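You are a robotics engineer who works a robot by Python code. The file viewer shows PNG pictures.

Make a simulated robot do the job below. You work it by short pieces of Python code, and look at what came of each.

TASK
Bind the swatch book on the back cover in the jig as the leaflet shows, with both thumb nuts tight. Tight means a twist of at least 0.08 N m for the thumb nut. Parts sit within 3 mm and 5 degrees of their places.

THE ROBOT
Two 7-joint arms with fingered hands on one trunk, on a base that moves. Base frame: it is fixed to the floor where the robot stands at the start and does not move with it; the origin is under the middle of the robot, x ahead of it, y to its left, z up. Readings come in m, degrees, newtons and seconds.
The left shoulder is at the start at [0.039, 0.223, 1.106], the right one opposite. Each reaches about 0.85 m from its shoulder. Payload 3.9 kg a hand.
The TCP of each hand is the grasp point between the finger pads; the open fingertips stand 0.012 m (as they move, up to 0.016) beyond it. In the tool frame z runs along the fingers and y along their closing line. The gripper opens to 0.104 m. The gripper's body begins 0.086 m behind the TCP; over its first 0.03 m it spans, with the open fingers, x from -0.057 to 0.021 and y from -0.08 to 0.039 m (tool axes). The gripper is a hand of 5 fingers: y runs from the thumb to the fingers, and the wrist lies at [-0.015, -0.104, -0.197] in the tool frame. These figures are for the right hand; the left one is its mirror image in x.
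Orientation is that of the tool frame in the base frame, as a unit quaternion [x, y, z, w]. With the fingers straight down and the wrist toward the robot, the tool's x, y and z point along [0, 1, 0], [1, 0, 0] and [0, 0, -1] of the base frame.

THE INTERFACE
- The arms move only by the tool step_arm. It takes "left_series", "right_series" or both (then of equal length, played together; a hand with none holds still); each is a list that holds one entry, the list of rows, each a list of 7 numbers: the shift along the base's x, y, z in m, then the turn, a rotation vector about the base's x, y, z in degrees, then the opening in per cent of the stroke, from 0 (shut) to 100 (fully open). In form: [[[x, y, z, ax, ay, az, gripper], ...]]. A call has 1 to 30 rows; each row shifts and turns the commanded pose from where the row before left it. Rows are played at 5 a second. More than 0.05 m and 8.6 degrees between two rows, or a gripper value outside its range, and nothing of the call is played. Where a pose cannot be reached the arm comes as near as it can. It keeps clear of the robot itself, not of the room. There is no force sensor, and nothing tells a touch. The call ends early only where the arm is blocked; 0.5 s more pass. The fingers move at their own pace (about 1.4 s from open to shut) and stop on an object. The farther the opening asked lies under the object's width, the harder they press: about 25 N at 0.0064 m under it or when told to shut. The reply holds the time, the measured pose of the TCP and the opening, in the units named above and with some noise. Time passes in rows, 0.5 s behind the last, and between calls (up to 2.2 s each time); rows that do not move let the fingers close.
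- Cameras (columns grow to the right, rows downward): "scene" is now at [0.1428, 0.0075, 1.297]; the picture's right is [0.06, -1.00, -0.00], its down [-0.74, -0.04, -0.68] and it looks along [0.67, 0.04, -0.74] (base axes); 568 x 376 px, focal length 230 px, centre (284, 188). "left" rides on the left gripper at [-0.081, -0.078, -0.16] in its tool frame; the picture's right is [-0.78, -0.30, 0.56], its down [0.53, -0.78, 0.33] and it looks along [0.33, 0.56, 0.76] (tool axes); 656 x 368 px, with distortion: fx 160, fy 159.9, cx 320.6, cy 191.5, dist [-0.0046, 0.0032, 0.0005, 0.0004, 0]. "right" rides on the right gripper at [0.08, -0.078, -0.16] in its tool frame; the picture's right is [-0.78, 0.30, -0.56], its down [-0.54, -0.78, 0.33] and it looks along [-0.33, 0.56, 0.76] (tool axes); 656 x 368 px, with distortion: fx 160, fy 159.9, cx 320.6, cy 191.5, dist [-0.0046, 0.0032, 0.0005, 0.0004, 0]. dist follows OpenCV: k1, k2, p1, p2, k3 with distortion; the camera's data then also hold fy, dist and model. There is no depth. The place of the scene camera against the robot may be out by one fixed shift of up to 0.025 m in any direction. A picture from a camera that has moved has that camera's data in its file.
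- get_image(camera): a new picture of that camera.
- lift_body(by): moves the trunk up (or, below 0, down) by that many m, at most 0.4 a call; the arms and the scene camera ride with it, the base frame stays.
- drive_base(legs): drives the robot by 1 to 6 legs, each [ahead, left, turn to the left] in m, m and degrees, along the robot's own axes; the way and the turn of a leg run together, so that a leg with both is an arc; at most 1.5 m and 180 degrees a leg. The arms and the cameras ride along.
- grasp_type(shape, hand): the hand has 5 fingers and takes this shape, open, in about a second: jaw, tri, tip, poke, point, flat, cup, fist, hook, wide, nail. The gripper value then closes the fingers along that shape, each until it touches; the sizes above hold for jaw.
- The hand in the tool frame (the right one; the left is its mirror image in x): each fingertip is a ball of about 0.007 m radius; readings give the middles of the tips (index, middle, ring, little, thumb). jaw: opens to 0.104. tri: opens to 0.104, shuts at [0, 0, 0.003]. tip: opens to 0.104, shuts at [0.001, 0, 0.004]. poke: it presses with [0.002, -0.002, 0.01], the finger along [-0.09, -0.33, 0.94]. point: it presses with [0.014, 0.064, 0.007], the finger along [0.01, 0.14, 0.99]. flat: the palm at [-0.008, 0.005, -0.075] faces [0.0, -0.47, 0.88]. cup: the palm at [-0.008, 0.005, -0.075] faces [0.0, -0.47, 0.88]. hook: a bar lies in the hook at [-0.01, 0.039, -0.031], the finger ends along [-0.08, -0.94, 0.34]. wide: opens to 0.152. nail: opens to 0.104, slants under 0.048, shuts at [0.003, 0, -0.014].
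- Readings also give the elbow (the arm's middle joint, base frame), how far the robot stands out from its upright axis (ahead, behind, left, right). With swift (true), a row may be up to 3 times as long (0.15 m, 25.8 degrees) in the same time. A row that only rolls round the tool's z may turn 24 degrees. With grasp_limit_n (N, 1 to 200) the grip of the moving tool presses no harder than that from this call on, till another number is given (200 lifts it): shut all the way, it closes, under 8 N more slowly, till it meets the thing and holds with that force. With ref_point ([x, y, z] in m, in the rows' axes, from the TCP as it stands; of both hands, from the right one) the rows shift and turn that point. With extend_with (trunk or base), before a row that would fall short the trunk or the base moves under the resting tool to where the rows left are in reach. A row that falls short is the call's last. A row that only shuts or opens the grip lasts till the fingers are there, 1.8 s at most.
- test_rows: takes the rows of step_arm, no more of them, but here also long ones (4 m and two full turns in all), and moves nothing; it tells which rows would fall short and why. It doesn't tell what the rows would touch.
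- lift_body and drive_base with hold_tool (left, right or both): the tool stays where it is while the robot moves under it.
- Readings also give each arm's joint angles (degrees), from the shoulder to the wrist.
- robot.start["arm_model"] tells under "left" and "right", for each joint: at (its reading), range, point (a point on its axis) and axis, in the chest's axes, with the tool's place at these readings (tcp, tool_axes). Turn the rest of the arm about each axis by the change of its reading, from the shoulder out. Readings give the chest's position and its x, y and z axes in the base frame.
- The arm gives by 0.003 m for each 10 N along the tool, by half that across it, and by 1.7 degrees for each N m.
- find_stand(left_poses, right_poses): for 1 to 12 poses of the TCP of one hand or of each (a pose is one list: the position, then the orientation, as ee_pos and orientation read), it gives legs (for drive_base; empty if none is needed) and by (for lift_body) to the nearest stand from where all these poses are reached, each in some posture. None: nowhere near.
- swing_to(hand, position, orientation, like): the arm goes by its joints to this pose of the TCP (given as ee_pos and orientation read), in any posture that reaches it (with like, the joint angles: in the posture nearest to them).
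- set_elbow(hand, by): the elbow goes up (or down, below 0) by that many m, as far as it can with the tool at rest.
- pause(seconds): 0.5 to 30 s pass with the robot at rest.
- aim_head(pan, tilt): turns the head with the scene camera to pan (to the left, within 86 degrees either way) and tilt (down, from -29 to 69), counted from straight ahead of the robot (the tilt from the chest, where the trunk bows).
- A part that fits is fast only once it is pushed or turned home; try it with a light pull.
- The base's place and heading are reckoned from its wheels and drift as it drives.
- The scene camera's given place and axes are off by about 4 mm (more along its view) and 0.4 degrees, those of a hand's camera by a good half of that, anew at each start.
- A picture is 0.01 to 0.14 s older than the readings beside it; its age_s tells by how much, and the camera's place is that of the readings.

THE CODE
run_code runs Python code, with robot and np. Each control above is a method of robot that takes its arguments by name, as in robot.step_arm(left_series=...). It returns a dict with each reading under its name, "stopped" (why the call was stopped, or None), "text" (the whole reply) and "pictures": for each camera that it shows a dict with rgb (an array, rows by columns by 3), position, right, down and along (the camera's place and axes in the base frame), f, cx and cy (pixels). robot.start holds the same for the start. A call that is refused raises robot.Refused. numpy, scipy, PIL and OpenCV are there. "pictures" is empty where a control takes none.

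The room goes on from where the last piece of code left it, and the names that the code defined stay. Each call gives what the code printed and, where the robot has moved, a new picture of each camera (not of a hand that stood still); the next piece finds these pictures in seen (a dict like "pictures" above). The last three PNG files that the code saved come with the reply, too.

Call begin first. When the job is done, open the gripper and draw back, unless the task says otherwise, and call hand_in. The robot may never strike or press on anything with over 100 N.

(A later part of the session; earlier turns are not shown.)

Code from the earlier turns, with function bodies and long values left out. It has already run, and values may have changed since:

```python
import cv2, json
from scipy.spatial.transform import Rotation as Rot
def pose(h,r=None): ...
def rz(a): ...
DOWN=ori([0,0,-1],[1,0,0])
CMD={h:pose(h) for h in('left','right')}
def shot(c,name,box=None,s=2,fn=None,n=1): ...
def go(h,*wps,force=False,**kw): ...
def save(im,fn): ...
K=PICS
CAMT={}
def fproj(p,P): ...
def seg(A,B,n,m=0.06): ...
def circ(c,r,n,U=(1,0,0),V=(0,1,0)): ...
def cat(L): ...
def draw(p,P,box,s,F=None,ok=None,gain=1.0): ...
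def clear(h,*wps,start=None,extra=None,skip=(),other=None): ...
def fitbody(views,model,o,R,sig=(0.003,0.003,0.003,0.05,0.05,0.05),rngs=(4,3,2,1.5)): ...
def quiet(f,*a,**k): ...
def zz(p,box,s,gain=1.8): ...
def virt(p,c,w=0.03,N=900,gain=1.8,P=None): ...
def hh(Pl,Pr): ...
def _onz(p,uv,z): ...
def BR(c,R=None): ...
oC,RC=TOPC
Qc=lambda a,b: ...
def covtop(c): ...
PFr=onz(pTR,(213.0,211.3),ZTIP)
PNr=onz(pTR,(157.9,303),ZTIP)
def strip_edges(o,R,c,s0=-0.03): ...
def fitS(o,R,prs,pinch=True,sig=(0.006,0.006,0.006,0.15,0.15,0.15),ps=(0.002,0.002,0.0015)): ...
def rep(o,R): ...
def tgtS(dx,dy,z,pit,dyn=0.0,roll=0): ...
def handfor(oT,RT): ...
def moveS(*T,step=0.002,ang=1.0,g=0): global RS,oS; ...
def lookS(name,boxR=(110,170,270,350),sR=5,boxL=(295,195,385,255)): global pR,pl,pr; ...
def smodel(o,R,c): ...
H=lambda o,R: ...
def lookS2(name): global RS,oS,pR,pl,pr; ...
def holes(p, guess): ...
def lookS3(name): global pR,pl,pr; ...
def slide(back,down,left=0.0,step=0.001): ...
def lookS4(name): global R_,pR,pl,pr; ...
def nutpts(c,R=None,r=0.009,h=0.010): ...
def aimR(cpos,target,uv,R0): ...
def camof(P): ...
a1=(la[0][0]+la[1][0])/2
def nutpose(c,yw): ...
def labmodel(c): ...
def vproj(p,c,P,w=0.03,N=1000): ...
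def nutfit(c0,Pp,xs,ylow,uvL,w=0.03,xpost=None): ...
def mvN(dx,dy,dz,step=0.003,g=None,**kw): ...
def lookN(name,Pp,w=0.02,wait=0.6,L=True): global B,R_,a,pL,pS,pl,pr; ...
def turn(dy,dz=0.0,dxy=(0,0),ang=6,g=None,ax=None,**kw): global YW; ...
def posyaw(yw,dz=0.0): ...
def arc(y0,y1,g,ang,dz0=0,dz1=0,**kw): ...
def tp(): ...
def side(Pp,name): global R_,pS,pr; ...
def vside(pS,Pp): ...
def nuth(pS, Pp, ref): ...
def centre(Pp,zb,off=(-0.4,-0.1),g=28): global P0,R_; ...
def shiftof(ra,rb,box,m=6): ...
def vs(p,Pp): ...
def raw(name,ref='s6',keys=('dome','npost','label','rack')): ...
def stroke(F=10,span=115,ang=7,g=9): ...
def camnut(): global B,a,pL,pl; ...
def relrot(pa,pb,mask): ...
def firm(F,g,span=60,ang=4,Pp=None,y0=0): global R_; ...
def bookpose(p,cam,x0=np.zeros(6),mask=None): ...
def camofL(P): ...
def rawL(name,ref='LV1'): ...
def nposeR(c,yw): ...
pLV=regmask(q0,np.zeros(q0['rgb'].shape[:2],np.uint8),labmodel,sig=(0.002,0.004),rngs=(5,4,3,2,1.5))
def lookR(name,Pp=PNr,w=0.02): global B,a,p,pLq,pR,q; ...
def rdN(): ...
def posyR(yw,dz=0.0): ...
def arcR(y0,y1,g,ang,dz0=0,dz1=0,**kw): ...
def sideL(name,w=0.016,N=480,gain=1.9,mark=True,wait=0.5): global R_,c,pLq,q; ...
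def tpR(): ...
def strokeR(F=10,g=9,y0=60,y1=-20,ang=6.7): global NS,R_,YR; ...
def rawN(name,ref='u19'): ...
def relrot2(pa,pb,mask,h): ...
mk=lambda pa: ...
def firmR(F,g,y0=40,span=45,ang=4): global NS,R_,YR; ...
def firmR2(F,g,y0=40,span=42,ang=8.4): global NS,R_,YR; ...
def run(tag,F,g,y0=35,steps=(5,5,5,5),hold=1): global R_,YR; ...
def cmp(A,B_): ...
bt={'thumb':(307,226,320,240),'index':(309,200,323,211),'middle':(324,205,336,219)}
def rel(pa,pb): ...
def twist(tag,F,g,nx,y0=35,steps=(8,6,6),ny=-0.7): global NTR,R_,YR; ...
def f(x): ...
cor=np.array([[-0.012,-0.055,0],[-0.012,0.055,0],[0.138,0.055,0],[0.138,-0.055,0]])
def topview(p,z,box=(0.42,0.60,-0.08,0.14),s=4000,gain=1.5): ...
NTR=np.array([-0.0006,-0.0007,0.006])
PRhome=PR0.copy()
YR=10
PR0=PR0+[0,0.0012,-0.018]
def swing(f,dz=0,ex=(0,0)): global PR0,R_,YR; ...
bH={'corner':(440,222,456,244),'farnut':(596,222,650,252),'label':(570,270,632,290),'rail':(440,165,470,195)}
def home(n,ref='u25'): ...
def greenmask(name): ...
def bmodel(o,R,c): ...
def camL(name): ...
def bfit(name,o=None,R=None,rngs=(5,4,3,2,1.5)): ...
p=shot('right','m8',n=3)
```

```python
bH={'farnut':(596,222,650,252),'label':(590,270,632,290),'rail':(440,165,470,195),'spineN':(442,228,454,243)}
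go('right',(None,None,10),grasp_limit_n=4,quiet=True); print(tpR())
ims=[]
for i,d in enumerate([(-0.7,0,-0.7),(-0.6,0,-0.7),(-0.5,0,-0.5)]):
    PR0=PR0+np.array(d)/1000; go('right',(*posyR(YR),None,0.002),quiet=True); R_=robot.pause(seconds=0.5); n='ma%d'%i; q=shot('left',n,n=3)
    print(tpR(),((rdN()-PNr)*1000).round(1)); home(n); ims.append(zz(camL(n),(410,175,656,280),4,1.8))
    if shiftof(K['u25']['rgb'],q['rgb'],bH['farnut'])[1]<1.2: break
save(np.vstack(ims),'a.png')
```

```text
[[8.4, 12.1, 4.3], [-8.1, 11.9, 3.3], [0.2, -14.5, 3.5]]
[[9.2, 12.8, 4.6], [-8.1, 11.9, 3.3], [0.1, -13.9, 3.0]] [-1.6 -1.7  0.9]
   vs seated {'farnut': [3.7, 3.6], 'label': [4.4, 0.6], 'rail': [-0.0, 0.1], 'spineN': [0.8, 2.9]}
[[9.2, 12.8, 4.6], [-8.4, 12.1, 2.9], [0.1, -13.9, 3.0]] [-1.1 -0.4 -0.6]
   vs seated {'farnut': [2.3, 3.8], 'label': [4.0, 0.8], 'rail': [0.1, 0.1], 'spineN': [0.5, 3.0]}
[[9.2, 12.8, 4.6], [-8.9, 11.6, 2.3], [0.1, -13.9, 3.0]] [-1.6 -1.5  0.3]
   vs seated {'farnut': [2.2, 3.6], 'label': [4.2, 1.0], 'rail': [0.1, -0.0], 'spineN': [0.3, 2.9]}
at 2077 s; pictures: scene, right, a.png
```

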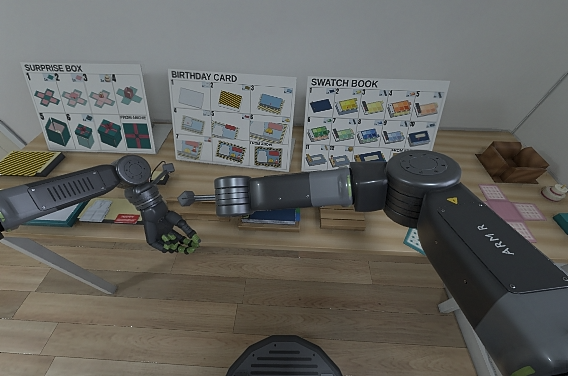

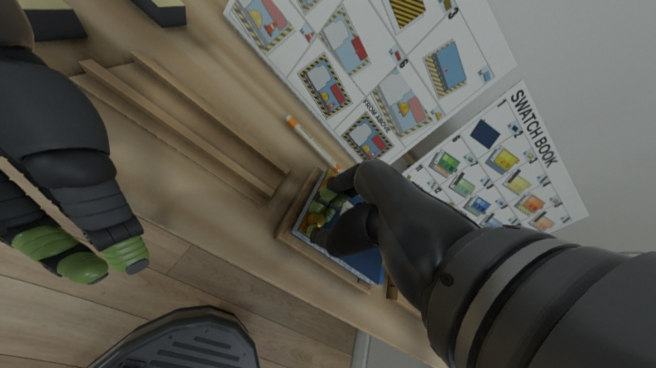

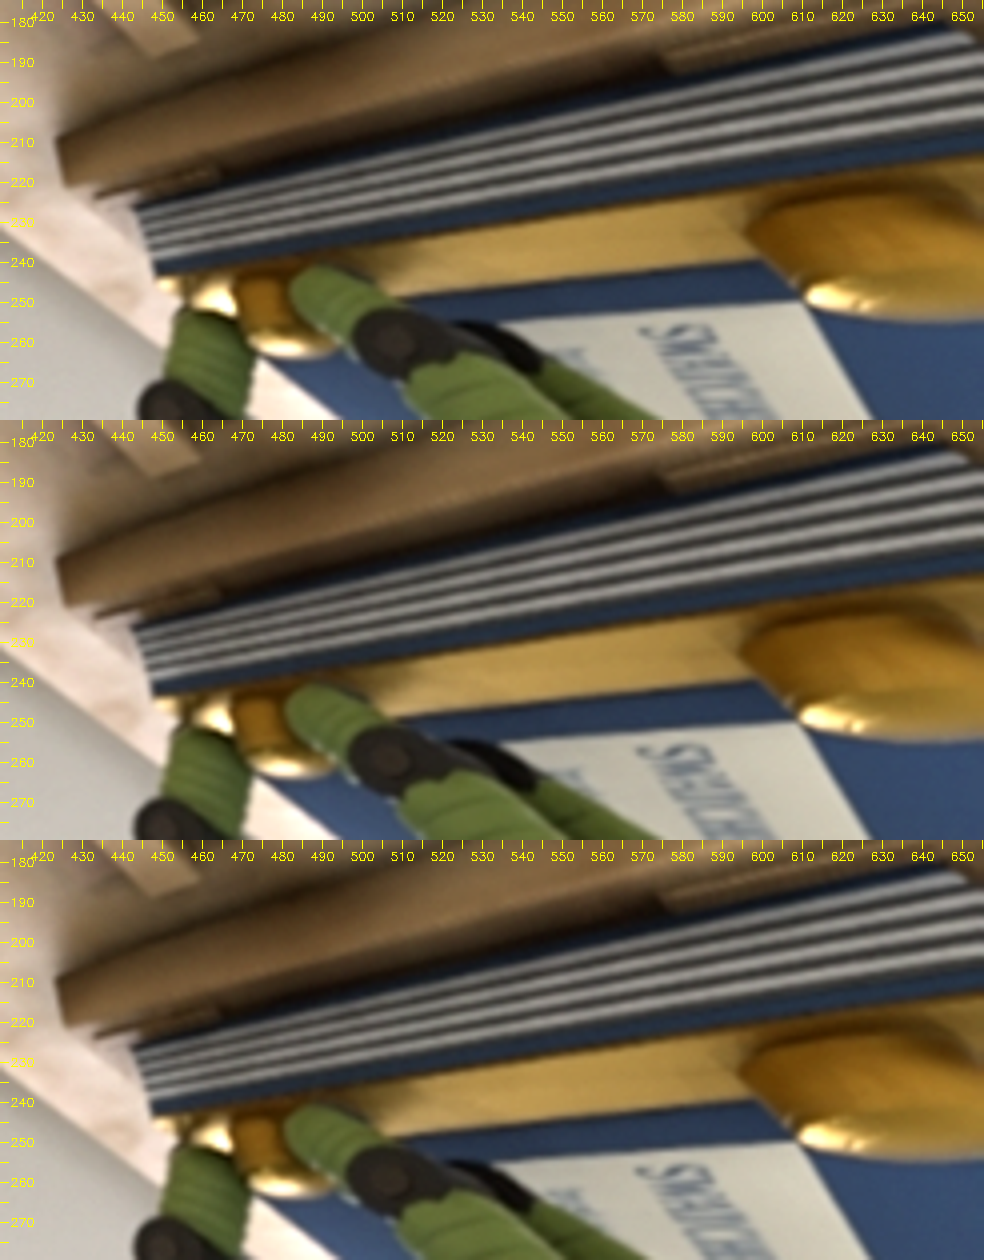

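```python
go('right',(None,None,26),quiet=True); R_=robot.pause(seconds=0.5); q=shot('left','mb0',n=3); home('mb0')
go('right',(CMD['right'][0]+[0,0,0.035],None,None,0.012),quiet=True)
# camera over the spine: where would it be
for tcp,yw in (((0.53,0.05,0.90),20),((0.55,0.03,0.90),30),((0.56,0.06,0.89),45),((0.54,0.06,0.89),15)):
    R=rz(yw)*DOWN; cp=np.array(tcp)+R.apply(CAMT['right'][0]); print(tcp,yw,cp.round(3),hh(pose('left'),(np.array(tcp),R))[0]); clear('right',(tcp,R),other=pose('left'))
q=shot('left','mb1',n=4); home('mb1'); bfit('mb1')
save(np.vstack([zz(camL(n),(410,170,656,300),5,2.2) for n in('mb1','LV3')]),'a.png')
```

```text
vs seated {'farnut': [3.6, 3.5], 'label': [5.0, 1.5], 'rail': [0.2, -0.0], 'spineN': [0.9, 2.5]}
(0.53, 0.05, 0.9) 20 [0.429 0.098 1.057] (7, 8, 0.1462)
clear {'posts': (0.028, 0, 0), 'stack': (0.038, 0, 0)}
(0.55, 0.03, 0.9) 30 [0.442 0.06  1.057] (7, 8, 0.1825)
clear {'posts': (0.028, 0, 0), 'stack': (0.038, 0, 0)}
(0.56, 0.06, 0.89) 45 [0.448 0.061 1.047] (8, 2, 0.17)
clear {'posts': (0.027, 0, 0), 'stack': (0.034, 0, 0)}
(0.54, 0.06, 0.89) 15 [0.444 0.117 1.047] (7, 8, 0.123)
clear {'posts': (0.027, 0, 0), 'stack': (0.034, 0, 0)}
   vs seated {'farnut': [3.2, 3.7], 'label': [3.8, 0.7], 'rail': [0.3, 0.7], 'spineN': [1.1, 2.7]}
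mb1 corner shifts [[0.2, -0.3, 2.5], [0.3, 0.8, 2.9], [1.7, 0.7, 0.0], [1.7, -0.3, -0.3]] turn [ 1.08 -0.24  0.54]
at 2080 s; pictures: scene, right, a.png
```

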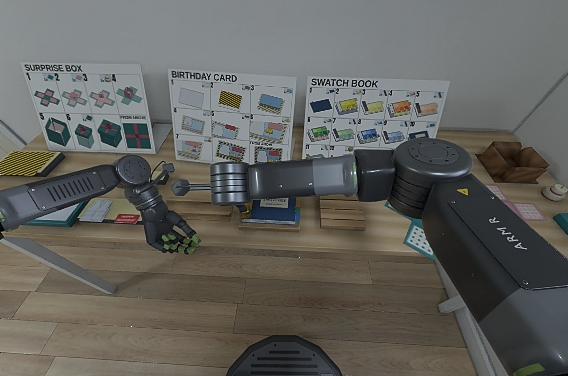

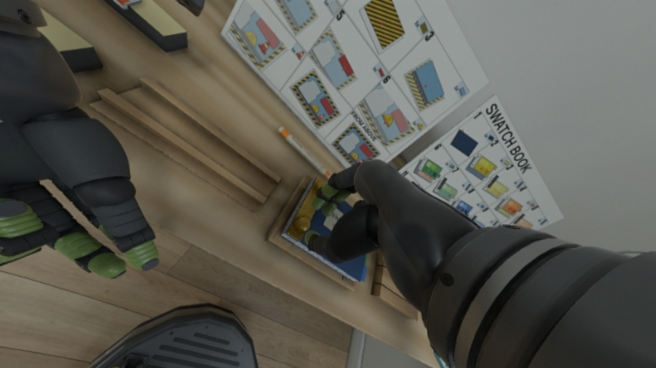

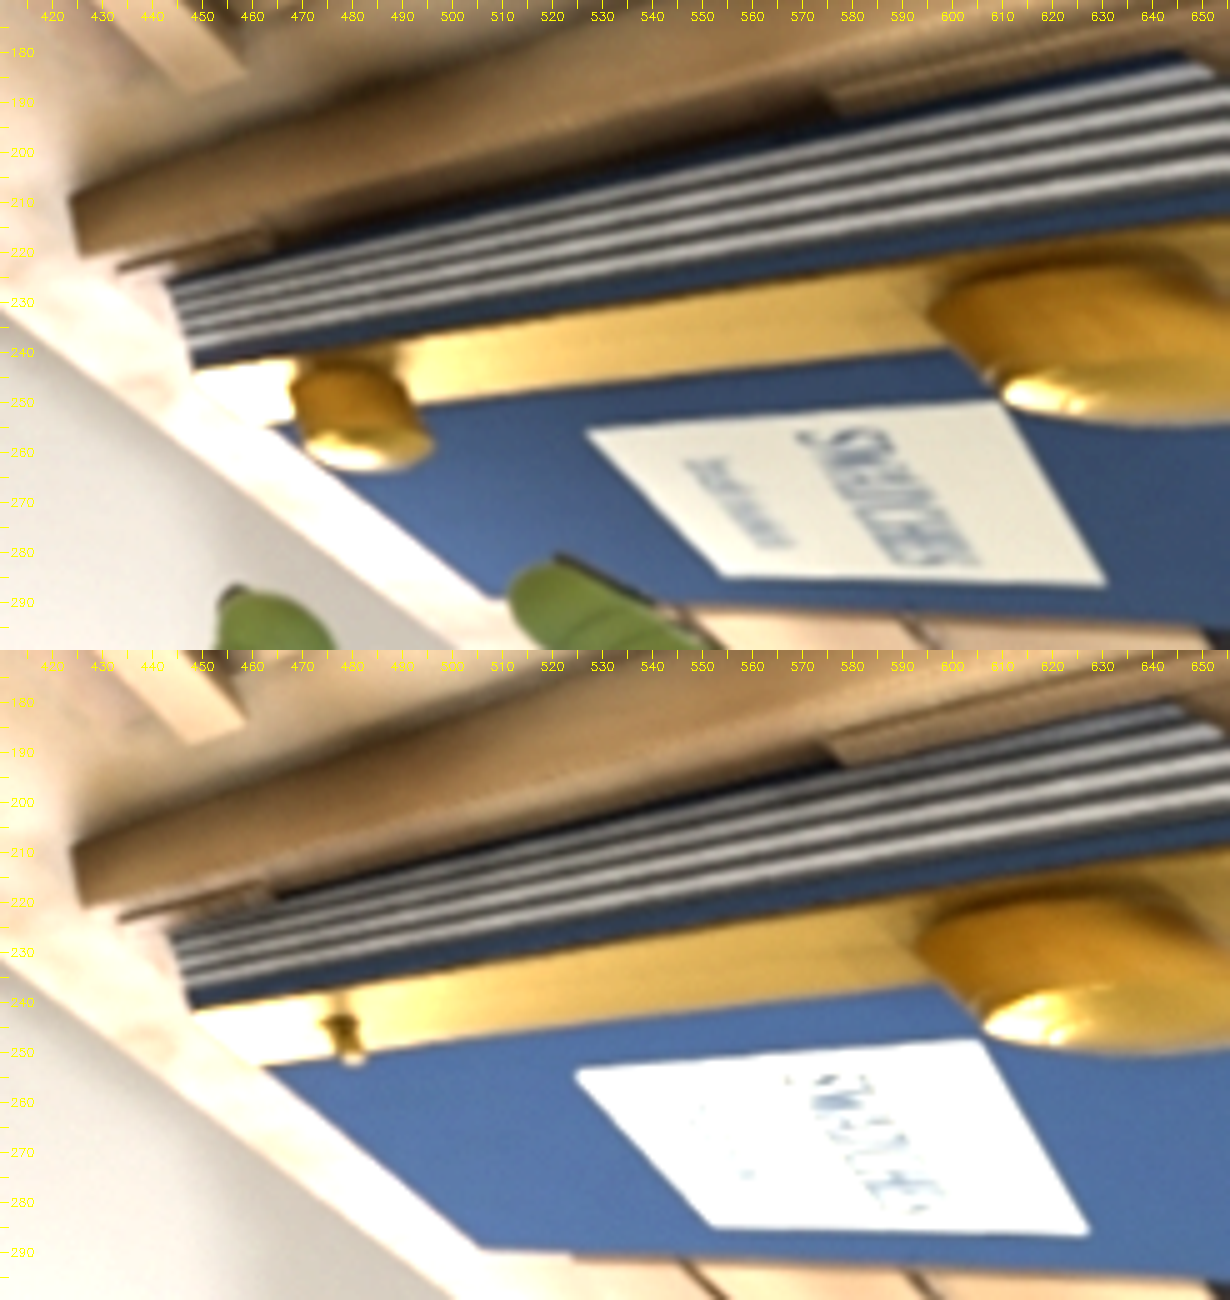

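```python
PR0=PR0+[0.0008,0.0004,0.0025]
go('right',(posyR(YR)[0]+[0,0,0.008],posyR(YR)[1],26,0.012),(*posyR(YR),26,0.003),quiet=True); R_=robot.pause(seconds=0.5)
go('right',(None,None,10),grasp_limit_n=4,quiet=True); print(tpR(),((rdN()-PNr)*1000).round(1))
def nudge(d,n):
    global PR0,R_,q
    PR0=PR0+np.array(d)/1000; go('right',(*posyR(YR),None,0.001),quiet=True); R_=robot.pause(seconds=0.5); q=shot('left',n,n=3)
    print(d,tpR(),((rdN()-PNr)*1000).round(1)); home(n); return zz(camL(n),(410,175,656,280),4,1.8)
ims=[nudge((0,0,0),'mc0'),nudge((-0.3,-1.2,0),'mc1'),nudge((-0.3,-1.0,-0.5),'mc2')]
save(np.vstack(ims),'a.png')
```

```text
[[8.7, 13.0, 3.7], [-8.2, 12.8, 3.5], [-0.3, -14.0, 2.2]] [-0.6 -1.2  2.6]
(0, 0, 0) [[8.7, 13.0, 3.7], [-8.2, 12.8, 3.5], [-0.3, -14.0, 2.2]] [-0.6 -1.   2.6]
   vs seated {'farnut': [3.0, 3.8], 'label': [3.9, 0.7], 'rail': [0.2, 0.2], 'spineN': [0.9, 3.0]}
(-0.3, -1.2, 0) [[8.7, 13.0, 3.7], [-8.2, 12.8, 3.5], [-0.3, -14.0, 2.2]] [-0.6 -1.   2.6]
   vs seated {'farnut': [3.0, 3.8], 'label': [4.0, 0.7], 'rail': [0.3, 0.2], 'spineN': [0.9, 3.0]}
(-0.3, -1.0, -0.5) [[8.7, 13.0, 3.7], [-8.2, 12.8, 3.5], [-0.4, -15.7, 3.5]] [-0.9 -1.7  2.2]
   vs seated {'farnut': [1.6, 4.2], 'label': [4.2, 1.2], 'rail': [0.2, 0.1], 'spineN': [0.8, 3.2]}
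at 2086 s; pictures: scene, right, a.png
```

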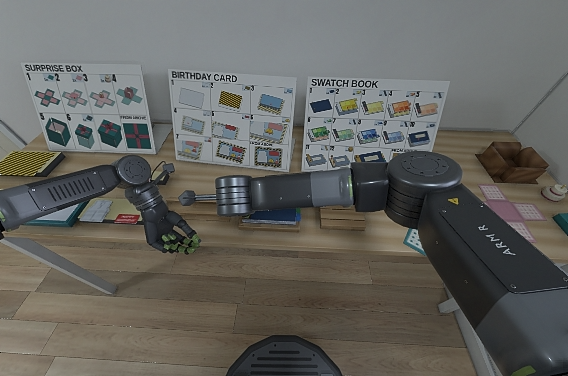

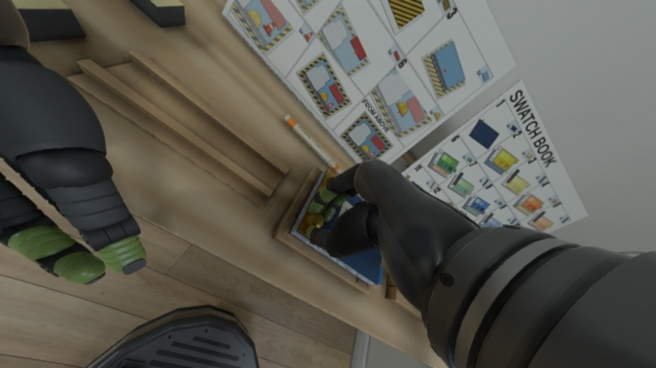

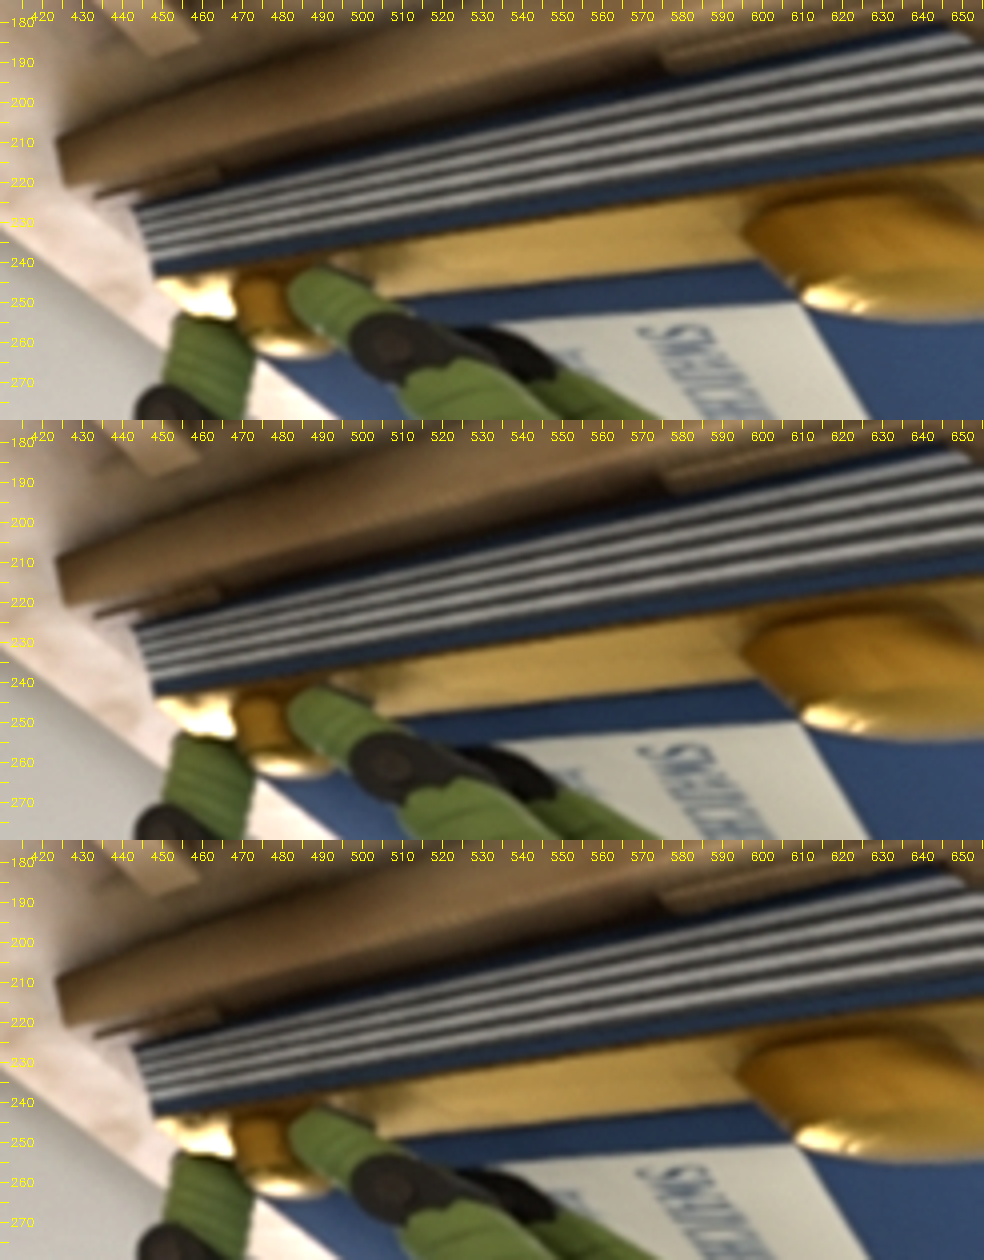

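```python
def jac(P): return np.stack([(fproj(pLV,np.array([P+np.eye(3)[i]*0.001]))-fproj(pLV,np.array([P])))[0] for i in range(3)],1)
Jf=jac(PFr); Jn=jac(PNr); print(Jf.round(2),'\n',Jn.round(2))
ref=camL('u25')['rgb']
for n in ['LV3','u0','u2','u4','u6','u9','u12','u16','u17','u19','u20','u21','u22','u23','u24','u25','m7L','m8L','m9L','ma0','ma1','ma2','mb0','mb1','mc0','mc2']:
    r=camL(n)['rgb']; f_=np.array(shiftof(ref,r,(596,222,650,252),m=6)) ; up=n[0]=='m'
    out=[]
    for h in ((2.4,2.8,3.2) if up else (0,)):
        out.append(np.linalg.solve(Jf[:,:2],f_-Jf[:,2]*h).round(1).tolist())
    print(n,f_.round(2),out)
```

```text
[[ 3.38 -0.54  1.71]
 [-0.33 -0.71  1.48]] 
 [[ 1.33 -0.56  0.41]
 [-0.18 -0.43  1.02]]
LV3 [-0.12 -0.59] [[0.1, 0.8]]
u0 [-1.52  0.5 ] [[-0.5, -0.5]]
u2 [0.74 0.75] [[0.0, -1.1]]
u4 [-1.38  0.67] [[-0.5, -0.7]]
u6 [0.31 0.57] [[-0.0, -0.8]]
u9 [-1.19  0.74] [[-0.5, -0.8]]
u12 [0.48 0.56] [[0.0, -0.8]]
u16 [0.42 0.41] [[0.0, -0.6]]
u17 [0.19 0.3 ] [[-0.0, -0.4]]
u19 [-0.1  0.1] [[-0.0, -0.1]]
u20 [0.71 0.77] [[0.0, -1.1]]
u21 [0.67 0.67] [[0.0, -1.0]]
u22 [-2.14  0.57] [[-0.7, -0.5]]
u23 [0.19 0.07] [[0.0, -0.1]]
u24 [ 0.08 -0.03] [[0.0, 0.0]]
u25 [-0. -0.] [[-0.0, 0.0]]
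m7L [0.3  3.05] [[-0.9, 1.1], [-1.0, 2.0], [-1.1, 2.9]]
m8L [4.88 3.75] [[0.2, -0.4], [0.1, 0.5], [0.0, 1.4]]
m9L [4.53 3.73] [[0.1, -0.3], [0.0, 0.6], [-0.0, 1.4]]
ma0 [3.94 3.73] [[-0.1, -0.2], [-0.1, 0.7], [-0.2, 1.5]]
ma1 [2.47 3.81] [[-0.5, -0.1], [-0.6, 0.7], [-0.6, 1.6]]
ma2 [2.29 3.65] [[-0.5, 0.1], [-0.6, 1.0], [-0.6, 1.8]]
mb0 [3.73 3.75] [[-0.1, -0.2], [-0.2, 0.6], [-0.3, 1.5]]
mb1 [3.23 3.46] [[-0.2, 0.2], [-0.3, 1.1], [-0.3, 2.0]]
mc0 [3.19 3.88] [[-0.3, -0.3], [-0.4, 0.6], [-0.4, 1.4]]
mc2 [1.63 4.17] [[-0.8, -0.5], [-0.9, 0.4], [-0.9, 1.2]]
at 2086 s; pictures: none, as the robot has not moved
```

```python
def where(n,h=2.9):
    f_=np.array(shiftof(ref,camL(n)['rgb'],(596,222,650,252),m=6)); print('   far nut px',f_.round(2),'xy if up',np.linalg.solve(Jf[:,:2],f_-Jf[:,2]*h).round(1),'if down',np.linalg.solve(Jf[:,:2],f_).round(1))
YR-=3
ims=[nudge((0.5,-1.6,0),'md0')]; where('md0')
go('right',(None,None,26),quiet=True); R_=robot.pause(seconds=0.5); q=shot('left','md1',n=3); where('md1'); ims.append(zz(camL('md1'),(410,175,656,280),4,1.8))
save(np.vstack(ims),'a.png')
```

```text
(0.5, -1.6, 0) [[8.7, 13.0, 3.7], [-9.7, 11.9, 3.7], [0.7, -15.9, 3.7]] [-1.4 -4.1  1.2]
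   vs seated {'farnut': [-2.2, 0.5], 'label': [2.8, 0.3], 'rail': [0.2, 0.1], 'spineN': [0.3, 0.9]}
   far nut px [-2.2   0.53] xy if up [-1.2  5.8] if down [-0.7 -0.4]
   far nut px [-2.    0.57] xy if up [-1.1  5.8] if down [-0.7 -0.5]
at 2089 s; pictures: scene, right, a.png
```

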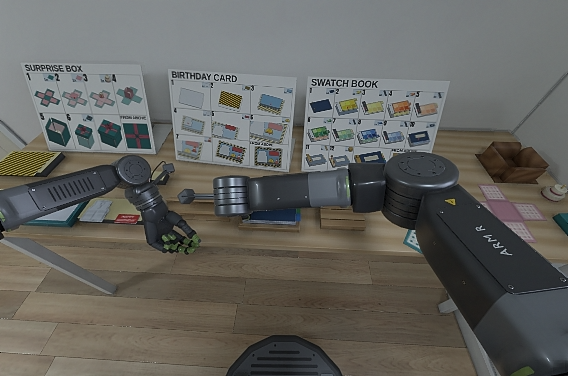

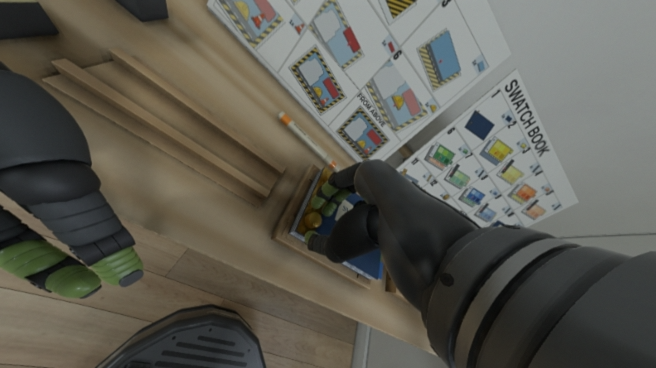

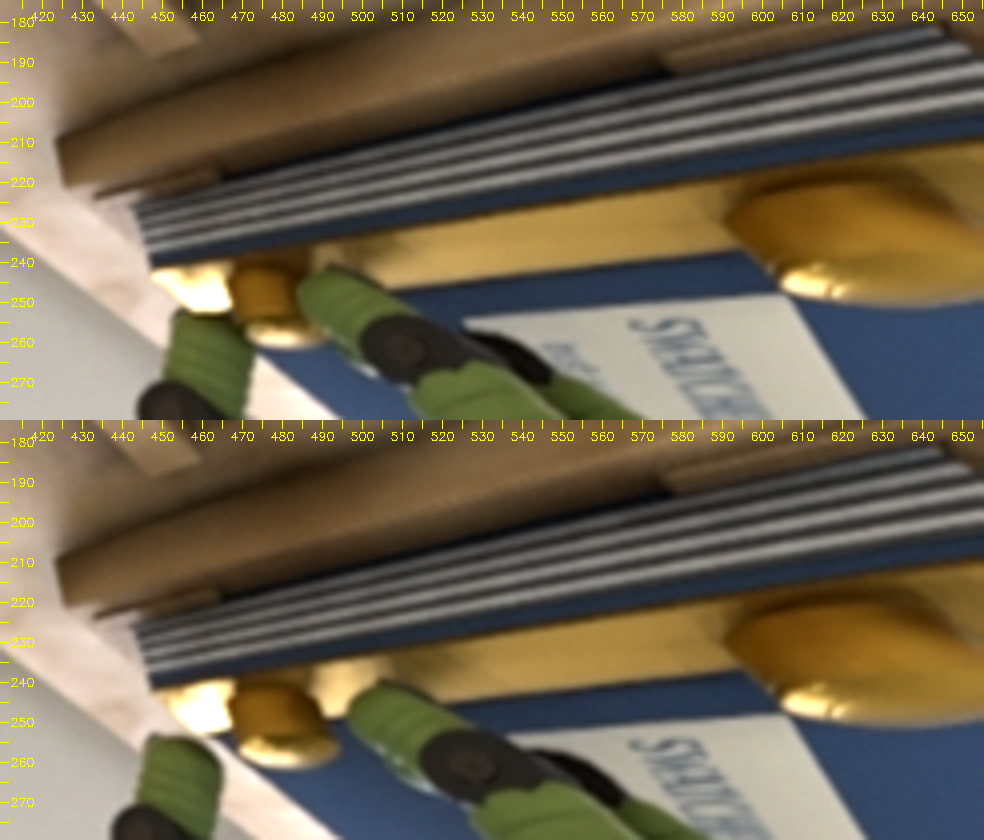

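```python
TILT=-6
def posyR(yw,dz=0.0):
    R=rz(yw)*DOWN*Rot.from_euler('x',TILT,degrees=True); return PR0+[0,0,dz/1000]-R.apply(NTR),R
NTR=np.array([-0.0006,-0.0007,0.006]); print(PR0,PRhome)
PR0=PRhome+[-0.0003,0.0,0.002]
go('right',(*posyR(YR),28,0.002),quiet=True); arcR(YR,-15,28,6); YR=-15; R_=robot.pause(seconds=0.5)
ims=[]
def sideV(n,w=0.03,N=700):
    global q,R_
    R_=robot.pause(seconds=0.5); q=shot('left',n,n=3); print(n,tpR(),((rdN()-PNr)*1000).round(1)); return virt(camL(n),PNr,w,N,1.7,P=circ(np.r_[PNr[:2],0.8427],0.009,24)[0])
ims.append(sideV('v0'))
PR0=PR0+[0,0,-0.003]; go('right',(*posyR(YR),28,0.0015),quiet=True); ims.append(sideV('v1'))
go('right',(None,None,9),grasp_limit_n=5,quiet=True); ims.append(sideV('v2')); p=shot('right','v2r',n=2)
go('right',(None,None,28),quiet=True); ims.append(sideV('v3'))
save(np.vstack([np.hstack(ims[:2]),np.hstack(ims[2:])]),'a.png'); save(zz(p,(298,195,342,243),12,1.9),'b.png')
```

```text
[0.4742 0.0918 0.8536] [0.4755 0.0948 0.851 ]
v0 [[8.6, 21.7, 3.9], [-9.2, 21.5, 4.0], [0.2, -22.2, 3.1]] [-0.5 -0.4  1.3]
v1 [[8.6, 21.7, 3.9], [-9.2, 21.5, 4.0], [0.2, -22.2, 3.1]] [ 0.5 -1.9 -0.6]
v2 [[9.8, 13.1, 3.3], [-8.8, 13.1, 2.9], [0.4, -17.2, 1.6]] [-0.8 -1.  -1.2]
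v3 [[9.3, 22.4, 4.9], [-8.7, 21.1, 3.9], [0.0, -22.9, 3.1]] [ 1.3 -1.2 -1.4]
at 2102 s; pictures: scene, right, a.png, b.png
```

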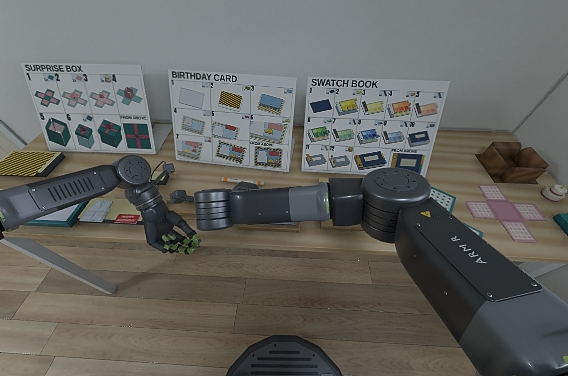

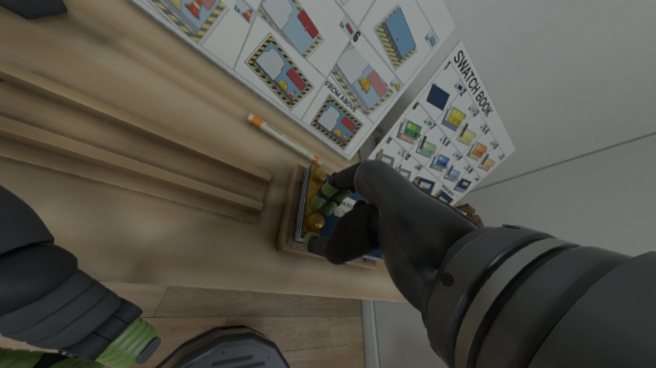

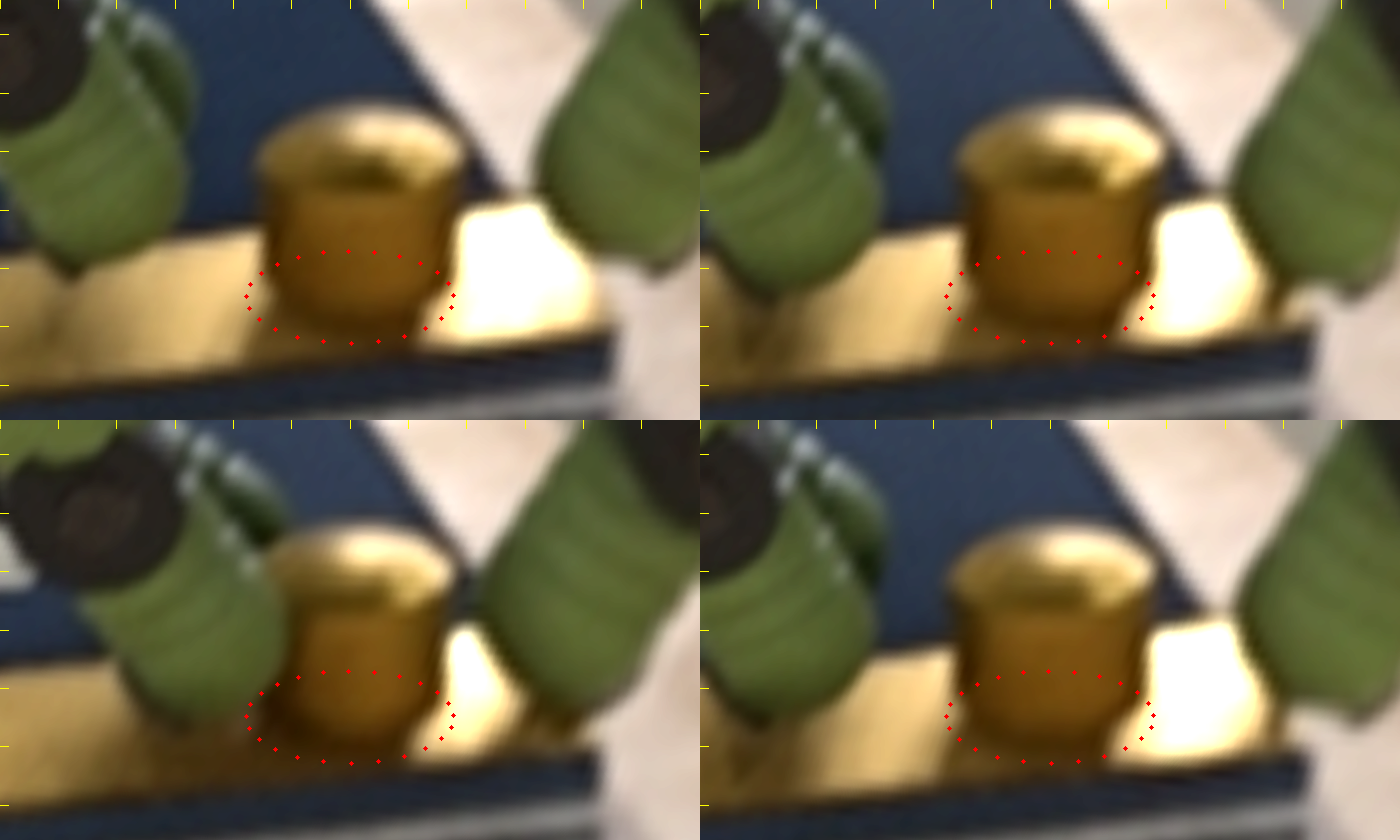

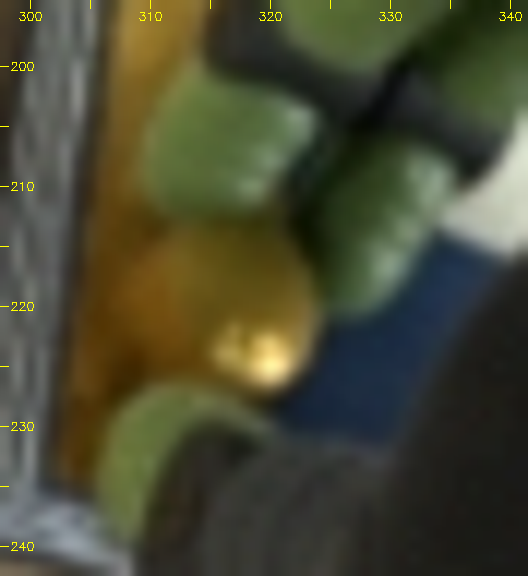

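```python
PR0=PR0+[0,0.0006,0.0012]
def okpinch():
    t=np.array(tpR()); return t[2,1]<-10.5 and min(t[0,1],t[1,1])>6.5 and abs(t[0,1]-t[1,1])<4.5
def twist(tag,F,g,y0=33,steps=(6,6,6),hold=0.5):
    global R_,YR
    arcR(YR,y0+8,28,8.4); arcR(y0+8,y0,28,5); YR=y0
    go('right',(None,None,9),grasp_limit_n=7,quiet=True); t=np.array(tpR()); print('light',t.tolist())
    if abs(t[0,1]-t[1,1])>2.2 or t[2,1]<-16.3:
        go('right',(None,None,28),quiet=True); print('off centre, not twisted'); return t
    go('right',(None,None,g),grasp_limit_n=F,quiet=True); P=[shot('right',tag+'0',n=1)]; print('closed',tpR())
    for i,s in enumerate(steps):
        if not okpinch(): print('pinch not sound, stop'); break
        arcR(YR,YR-s,g,8.4); YR-=s; P.append(shot('right',tag+str(i+1),n=1)); print(YR,tpR(),{k:np.round(shiftof(P[0]['rgb'],P[-1]['rgb'],b),1).tolist() for k,b in bt.items()})
    if hold: R_=robot.pause(seconds=hold)
    P.append(shot('right',tag+'h',n=2)); qa=shot('left',tag+'hL',n=1)
    if tpR()[2][1]>-8:
        print('THUMB OVER: lifting first'); go('right',(CMD['right'][0]+[0,0,0.016],None,None,0.008),grasp_limit_n=3,quiet=True); go('right',(None,None,28),quiet=True); return
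    go('right',(None,None,28),quiet=True); R_=robot.pause(seconds=0.5); P.append(shot('right',tag+'o',n=3)); q=shot('left',tag+'oL',n=2)
    print('settle',rel(P[-3],P[-2]),'release',rel(P[-2],P[-1])); where(tag+'oL')
    save(np.vstack([np.hstack([zz(P[i],(298,195,342,243),8,1.9) for i in (0,1,-2,-1)]),np.hstack([virt(camL(tag+k),PNr,0.03,704,1.7) for k in('hL','oL')])]),'a.png')
t=twist('x1',17,4)
```

```text
light [[7.9, 12.9, 3.4], [-8.7, 12.7, 3.5], [0.1, -17.1, 2.7]]
off centre, not twisted
at 2111 s; pictures: scene, right
```

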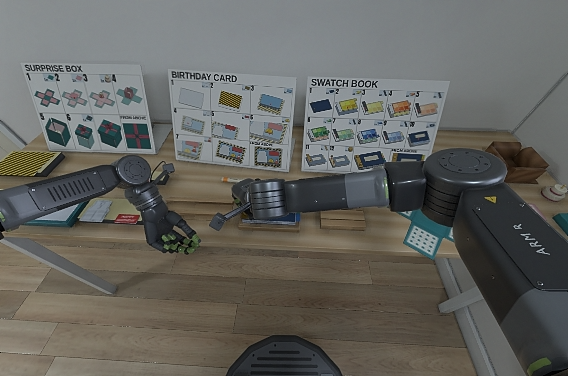

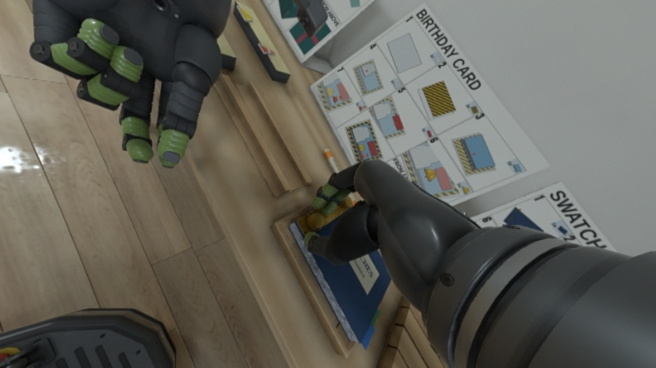

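```python
arcR(YR,5,28,7); YR=5
ims=[sideV('v4')]; go('right',(None,None,9),grasp_limit_n=7,quiet=True); ims.append(sideV('v5')); p1=shot('right','v5r',n=2)
go('right',(None,None,28),quiet=True); PR0=PR0+[0,0,0.0015]; go('right',(*posyR(YR),28,0.0015),quiet=True)
ims.append(sideV('v6')); go('right',(None,None,9),grasp_limit_n=7,quiet=True); ims.append(sideV('v7')); p2=shot('right','v7r',n=2)
go('right',(None,None,28),quiet=True)
save(np.vstack([np.hstack(ims[:2]),np.hstack(ims[2:])]),'a.png'); save(np.hstack([zz(x,(298,195,342,243),12,1.9) for x in (p1,p2)]),'b.png')
```

```text
v4 [[9.4, 20.6, 4.3], [-9.0, 22.3, 4.5], [0.4, -23.2, 2.7]] [-0.2 -1.3 -1.8]
v5 [[7.4, 12.7, 2.5], [-8.3, 12.1, 2.0], [-0.3, -17.0, 3.4]] [-0.5 -1.2 -1.5]
v6 [[9.3, 20.2, 3.4], [-7.5, 20.5, 4.0], [-0.4, -23.0, 2.3]] [-0.1 -2.1  0.5]
v7 [[9.0, 13.0, 4.1], [-8.2, 12.7, 2.7], [-0.3, -13.9, 3.2]] [-0.3 -2.   0.5]
at 2125 s; pictures: scene, right, a.png, b.png
```

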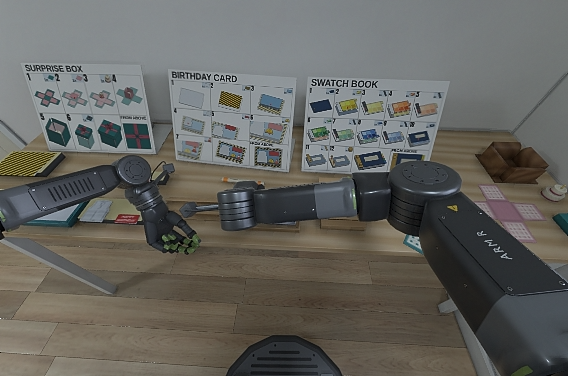

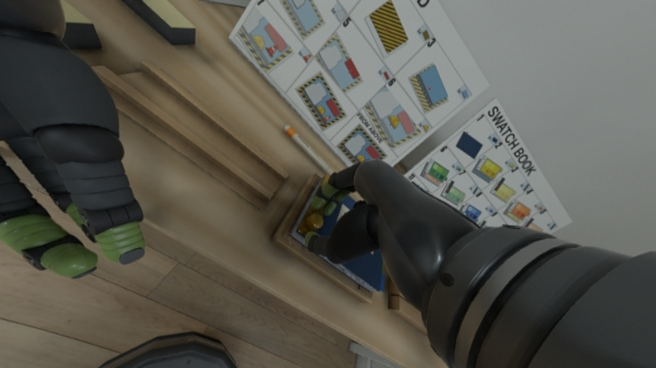

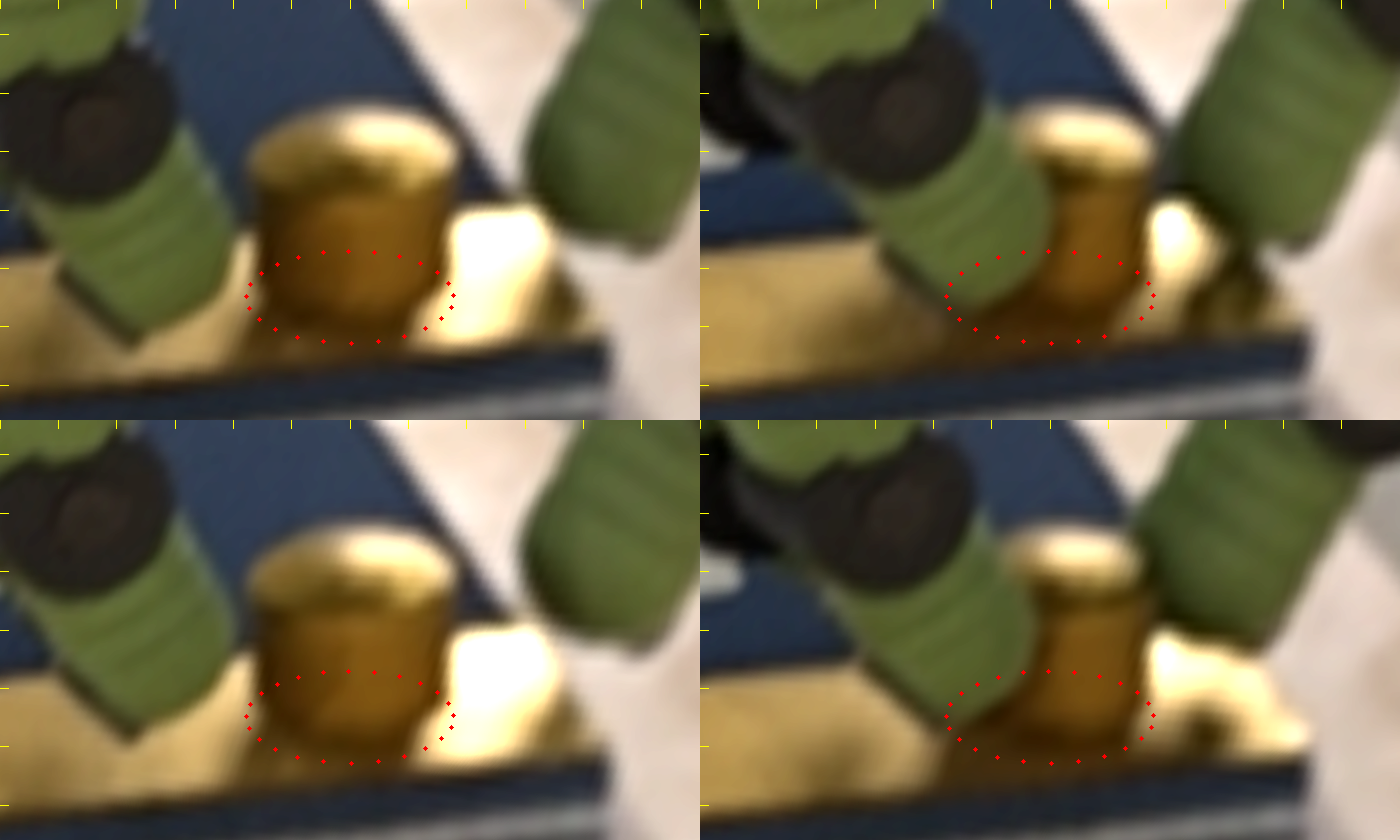

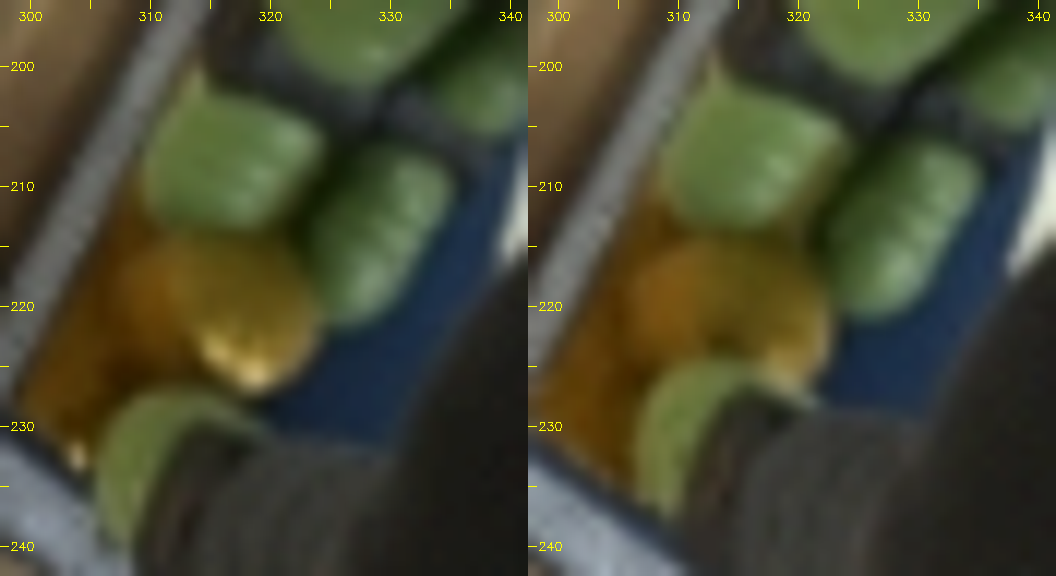

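```python
def twist(tag,F,g,y0=30,steps=(6,6,6),hold=0.5,dn=1.2):
    global R_,YR,PR0
    arcR(YR,y0+8,26,8.4); arcR(y0+8,y0,26,5); YR=y0
    go('right',(None,None,9),grasp_limit_n=6,quiet=True); t=np.array(tpR()); print('light',t.tolist())
    if abs(t[0,1]-t[1,1])>2.2 or t[2,1]<-16.3:
        go('right',(None,None,26),quiet=True); print('off centre, not twisted'); return t
    PR0=PR0-[0,0,dn/1000]; go('right',(*posyR(YR),9,0.002),quiet=True)
    go('right',(None,None,g),grasp_limit_n=F,quiet=True); P=[shot('right',tag+'0',n=1)]; print('closed',tpR(),((rdN()-PNr)*1000).round(1))
    for i,s in enumerate(steps):
        if not okpinch(): print('pinch not sound, stop'); break
        arcR(YR,YR-s,g,8.4); YR-=s; P.append(shot('right',tag+str(i+1),n=1)); print(YR,tpR(),{k:np.round(shiftof(P[0]['rgb'],P[-1]['rgb'],b),1).tolist() for k,b in bt.items()})
    if hold: R_=robot.pause(seconds=hold)
    P.append(shot('right',tag+'h',n=2)); qa=shot('left',tag+'hL',n=1); PR0=PR0+[0,0,dn/1000]
    if tpR()[2][1]>-8:
        print('THUMB OVER: lifting first'); go('right',(CMD['right'][0]+[0,0,0.016],None,None,0.008),grasp_limit_n=3,quiet=True); go('right',(None,None,28),quiet=True); return
    go('right',(None,None,20),quiet=True); R_=robot.pause(seconds=0.5); P.append(shot('right',tag+'o',n=3)); q=shot('left',tag+'oL',n=2); print('open',tpR())
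    print('settle',rel(P[-3],P[-2]),'release',rel(P[-2],P[-1])); where(tag+'oL')
    go('right',(*posyR(YR,0.8),20,0.003),(*posyR(YR),26,0.003),quiet=True)
    save(np.vstack([np.hstack([zz(P[i],(298,195,342,243),8,1.9) for i in (0,1,-2,-1)]),np.hstack([virt(camL(tag+k),PNr,0.03,704,1.7)[:422] for k in('hL','oL')])]),'a.png')
PR0=PR0+[0,0.0003,0]
t=twist('x1',17,4)
```

```text
light [[7.9, 13.3, 4.1], [-9.5, 13.1, 3.0], [-0.1, -12.5, 1.8]]
closed [[8.0, 12.2, 3.9], [-8.1, 12.1, 3.7], [0.3, -11.9, 1.9]] [-0.6 -2.2  0.8]
24 [[9.1, 11.4, 4.0], [-9.6, 12.0, 3.1], [-1.0, -11.9, 1.9]] {'thumb': [0.7, 0.0], 'index': [0.0, 0.2], 'middle': [0.1, -0.2]}
18 [[9.1, 11.4, 4.0], [-9.6, 12.0, 3.1], [-2.4, -11.9, 1.8]] {'thumb': [1.2, 0.1], 'index': [-0.1, 0.5], 'middle': [0.2, -0.3]}
12 [[9.1, 11.4, 4.0], [-9.2, 12.6, 3.2], [-0.7, -12.7, 2.1]] {'thumb': [0.9, -0.2], 'index': [-0.1, 0.5], 'middle': [0.4, -0.5]}
open [[8.6, 17.2, 3.2], [-8.8, 17.5, 3.9], [-0.2, -17.7, 2.8]]
settle ([0.11, -0.17, -0.29], [0.048, 0.039, 0.277]) release ([-1.09, 1.29, 1.25], [-0.092, -0.101, 0.144])
   far nut px [0.72 0.94] xy if up [-0.5  4.9] if down [ 0.  -1.3]
at 2135 s; pictures: scene, right, a.png
```

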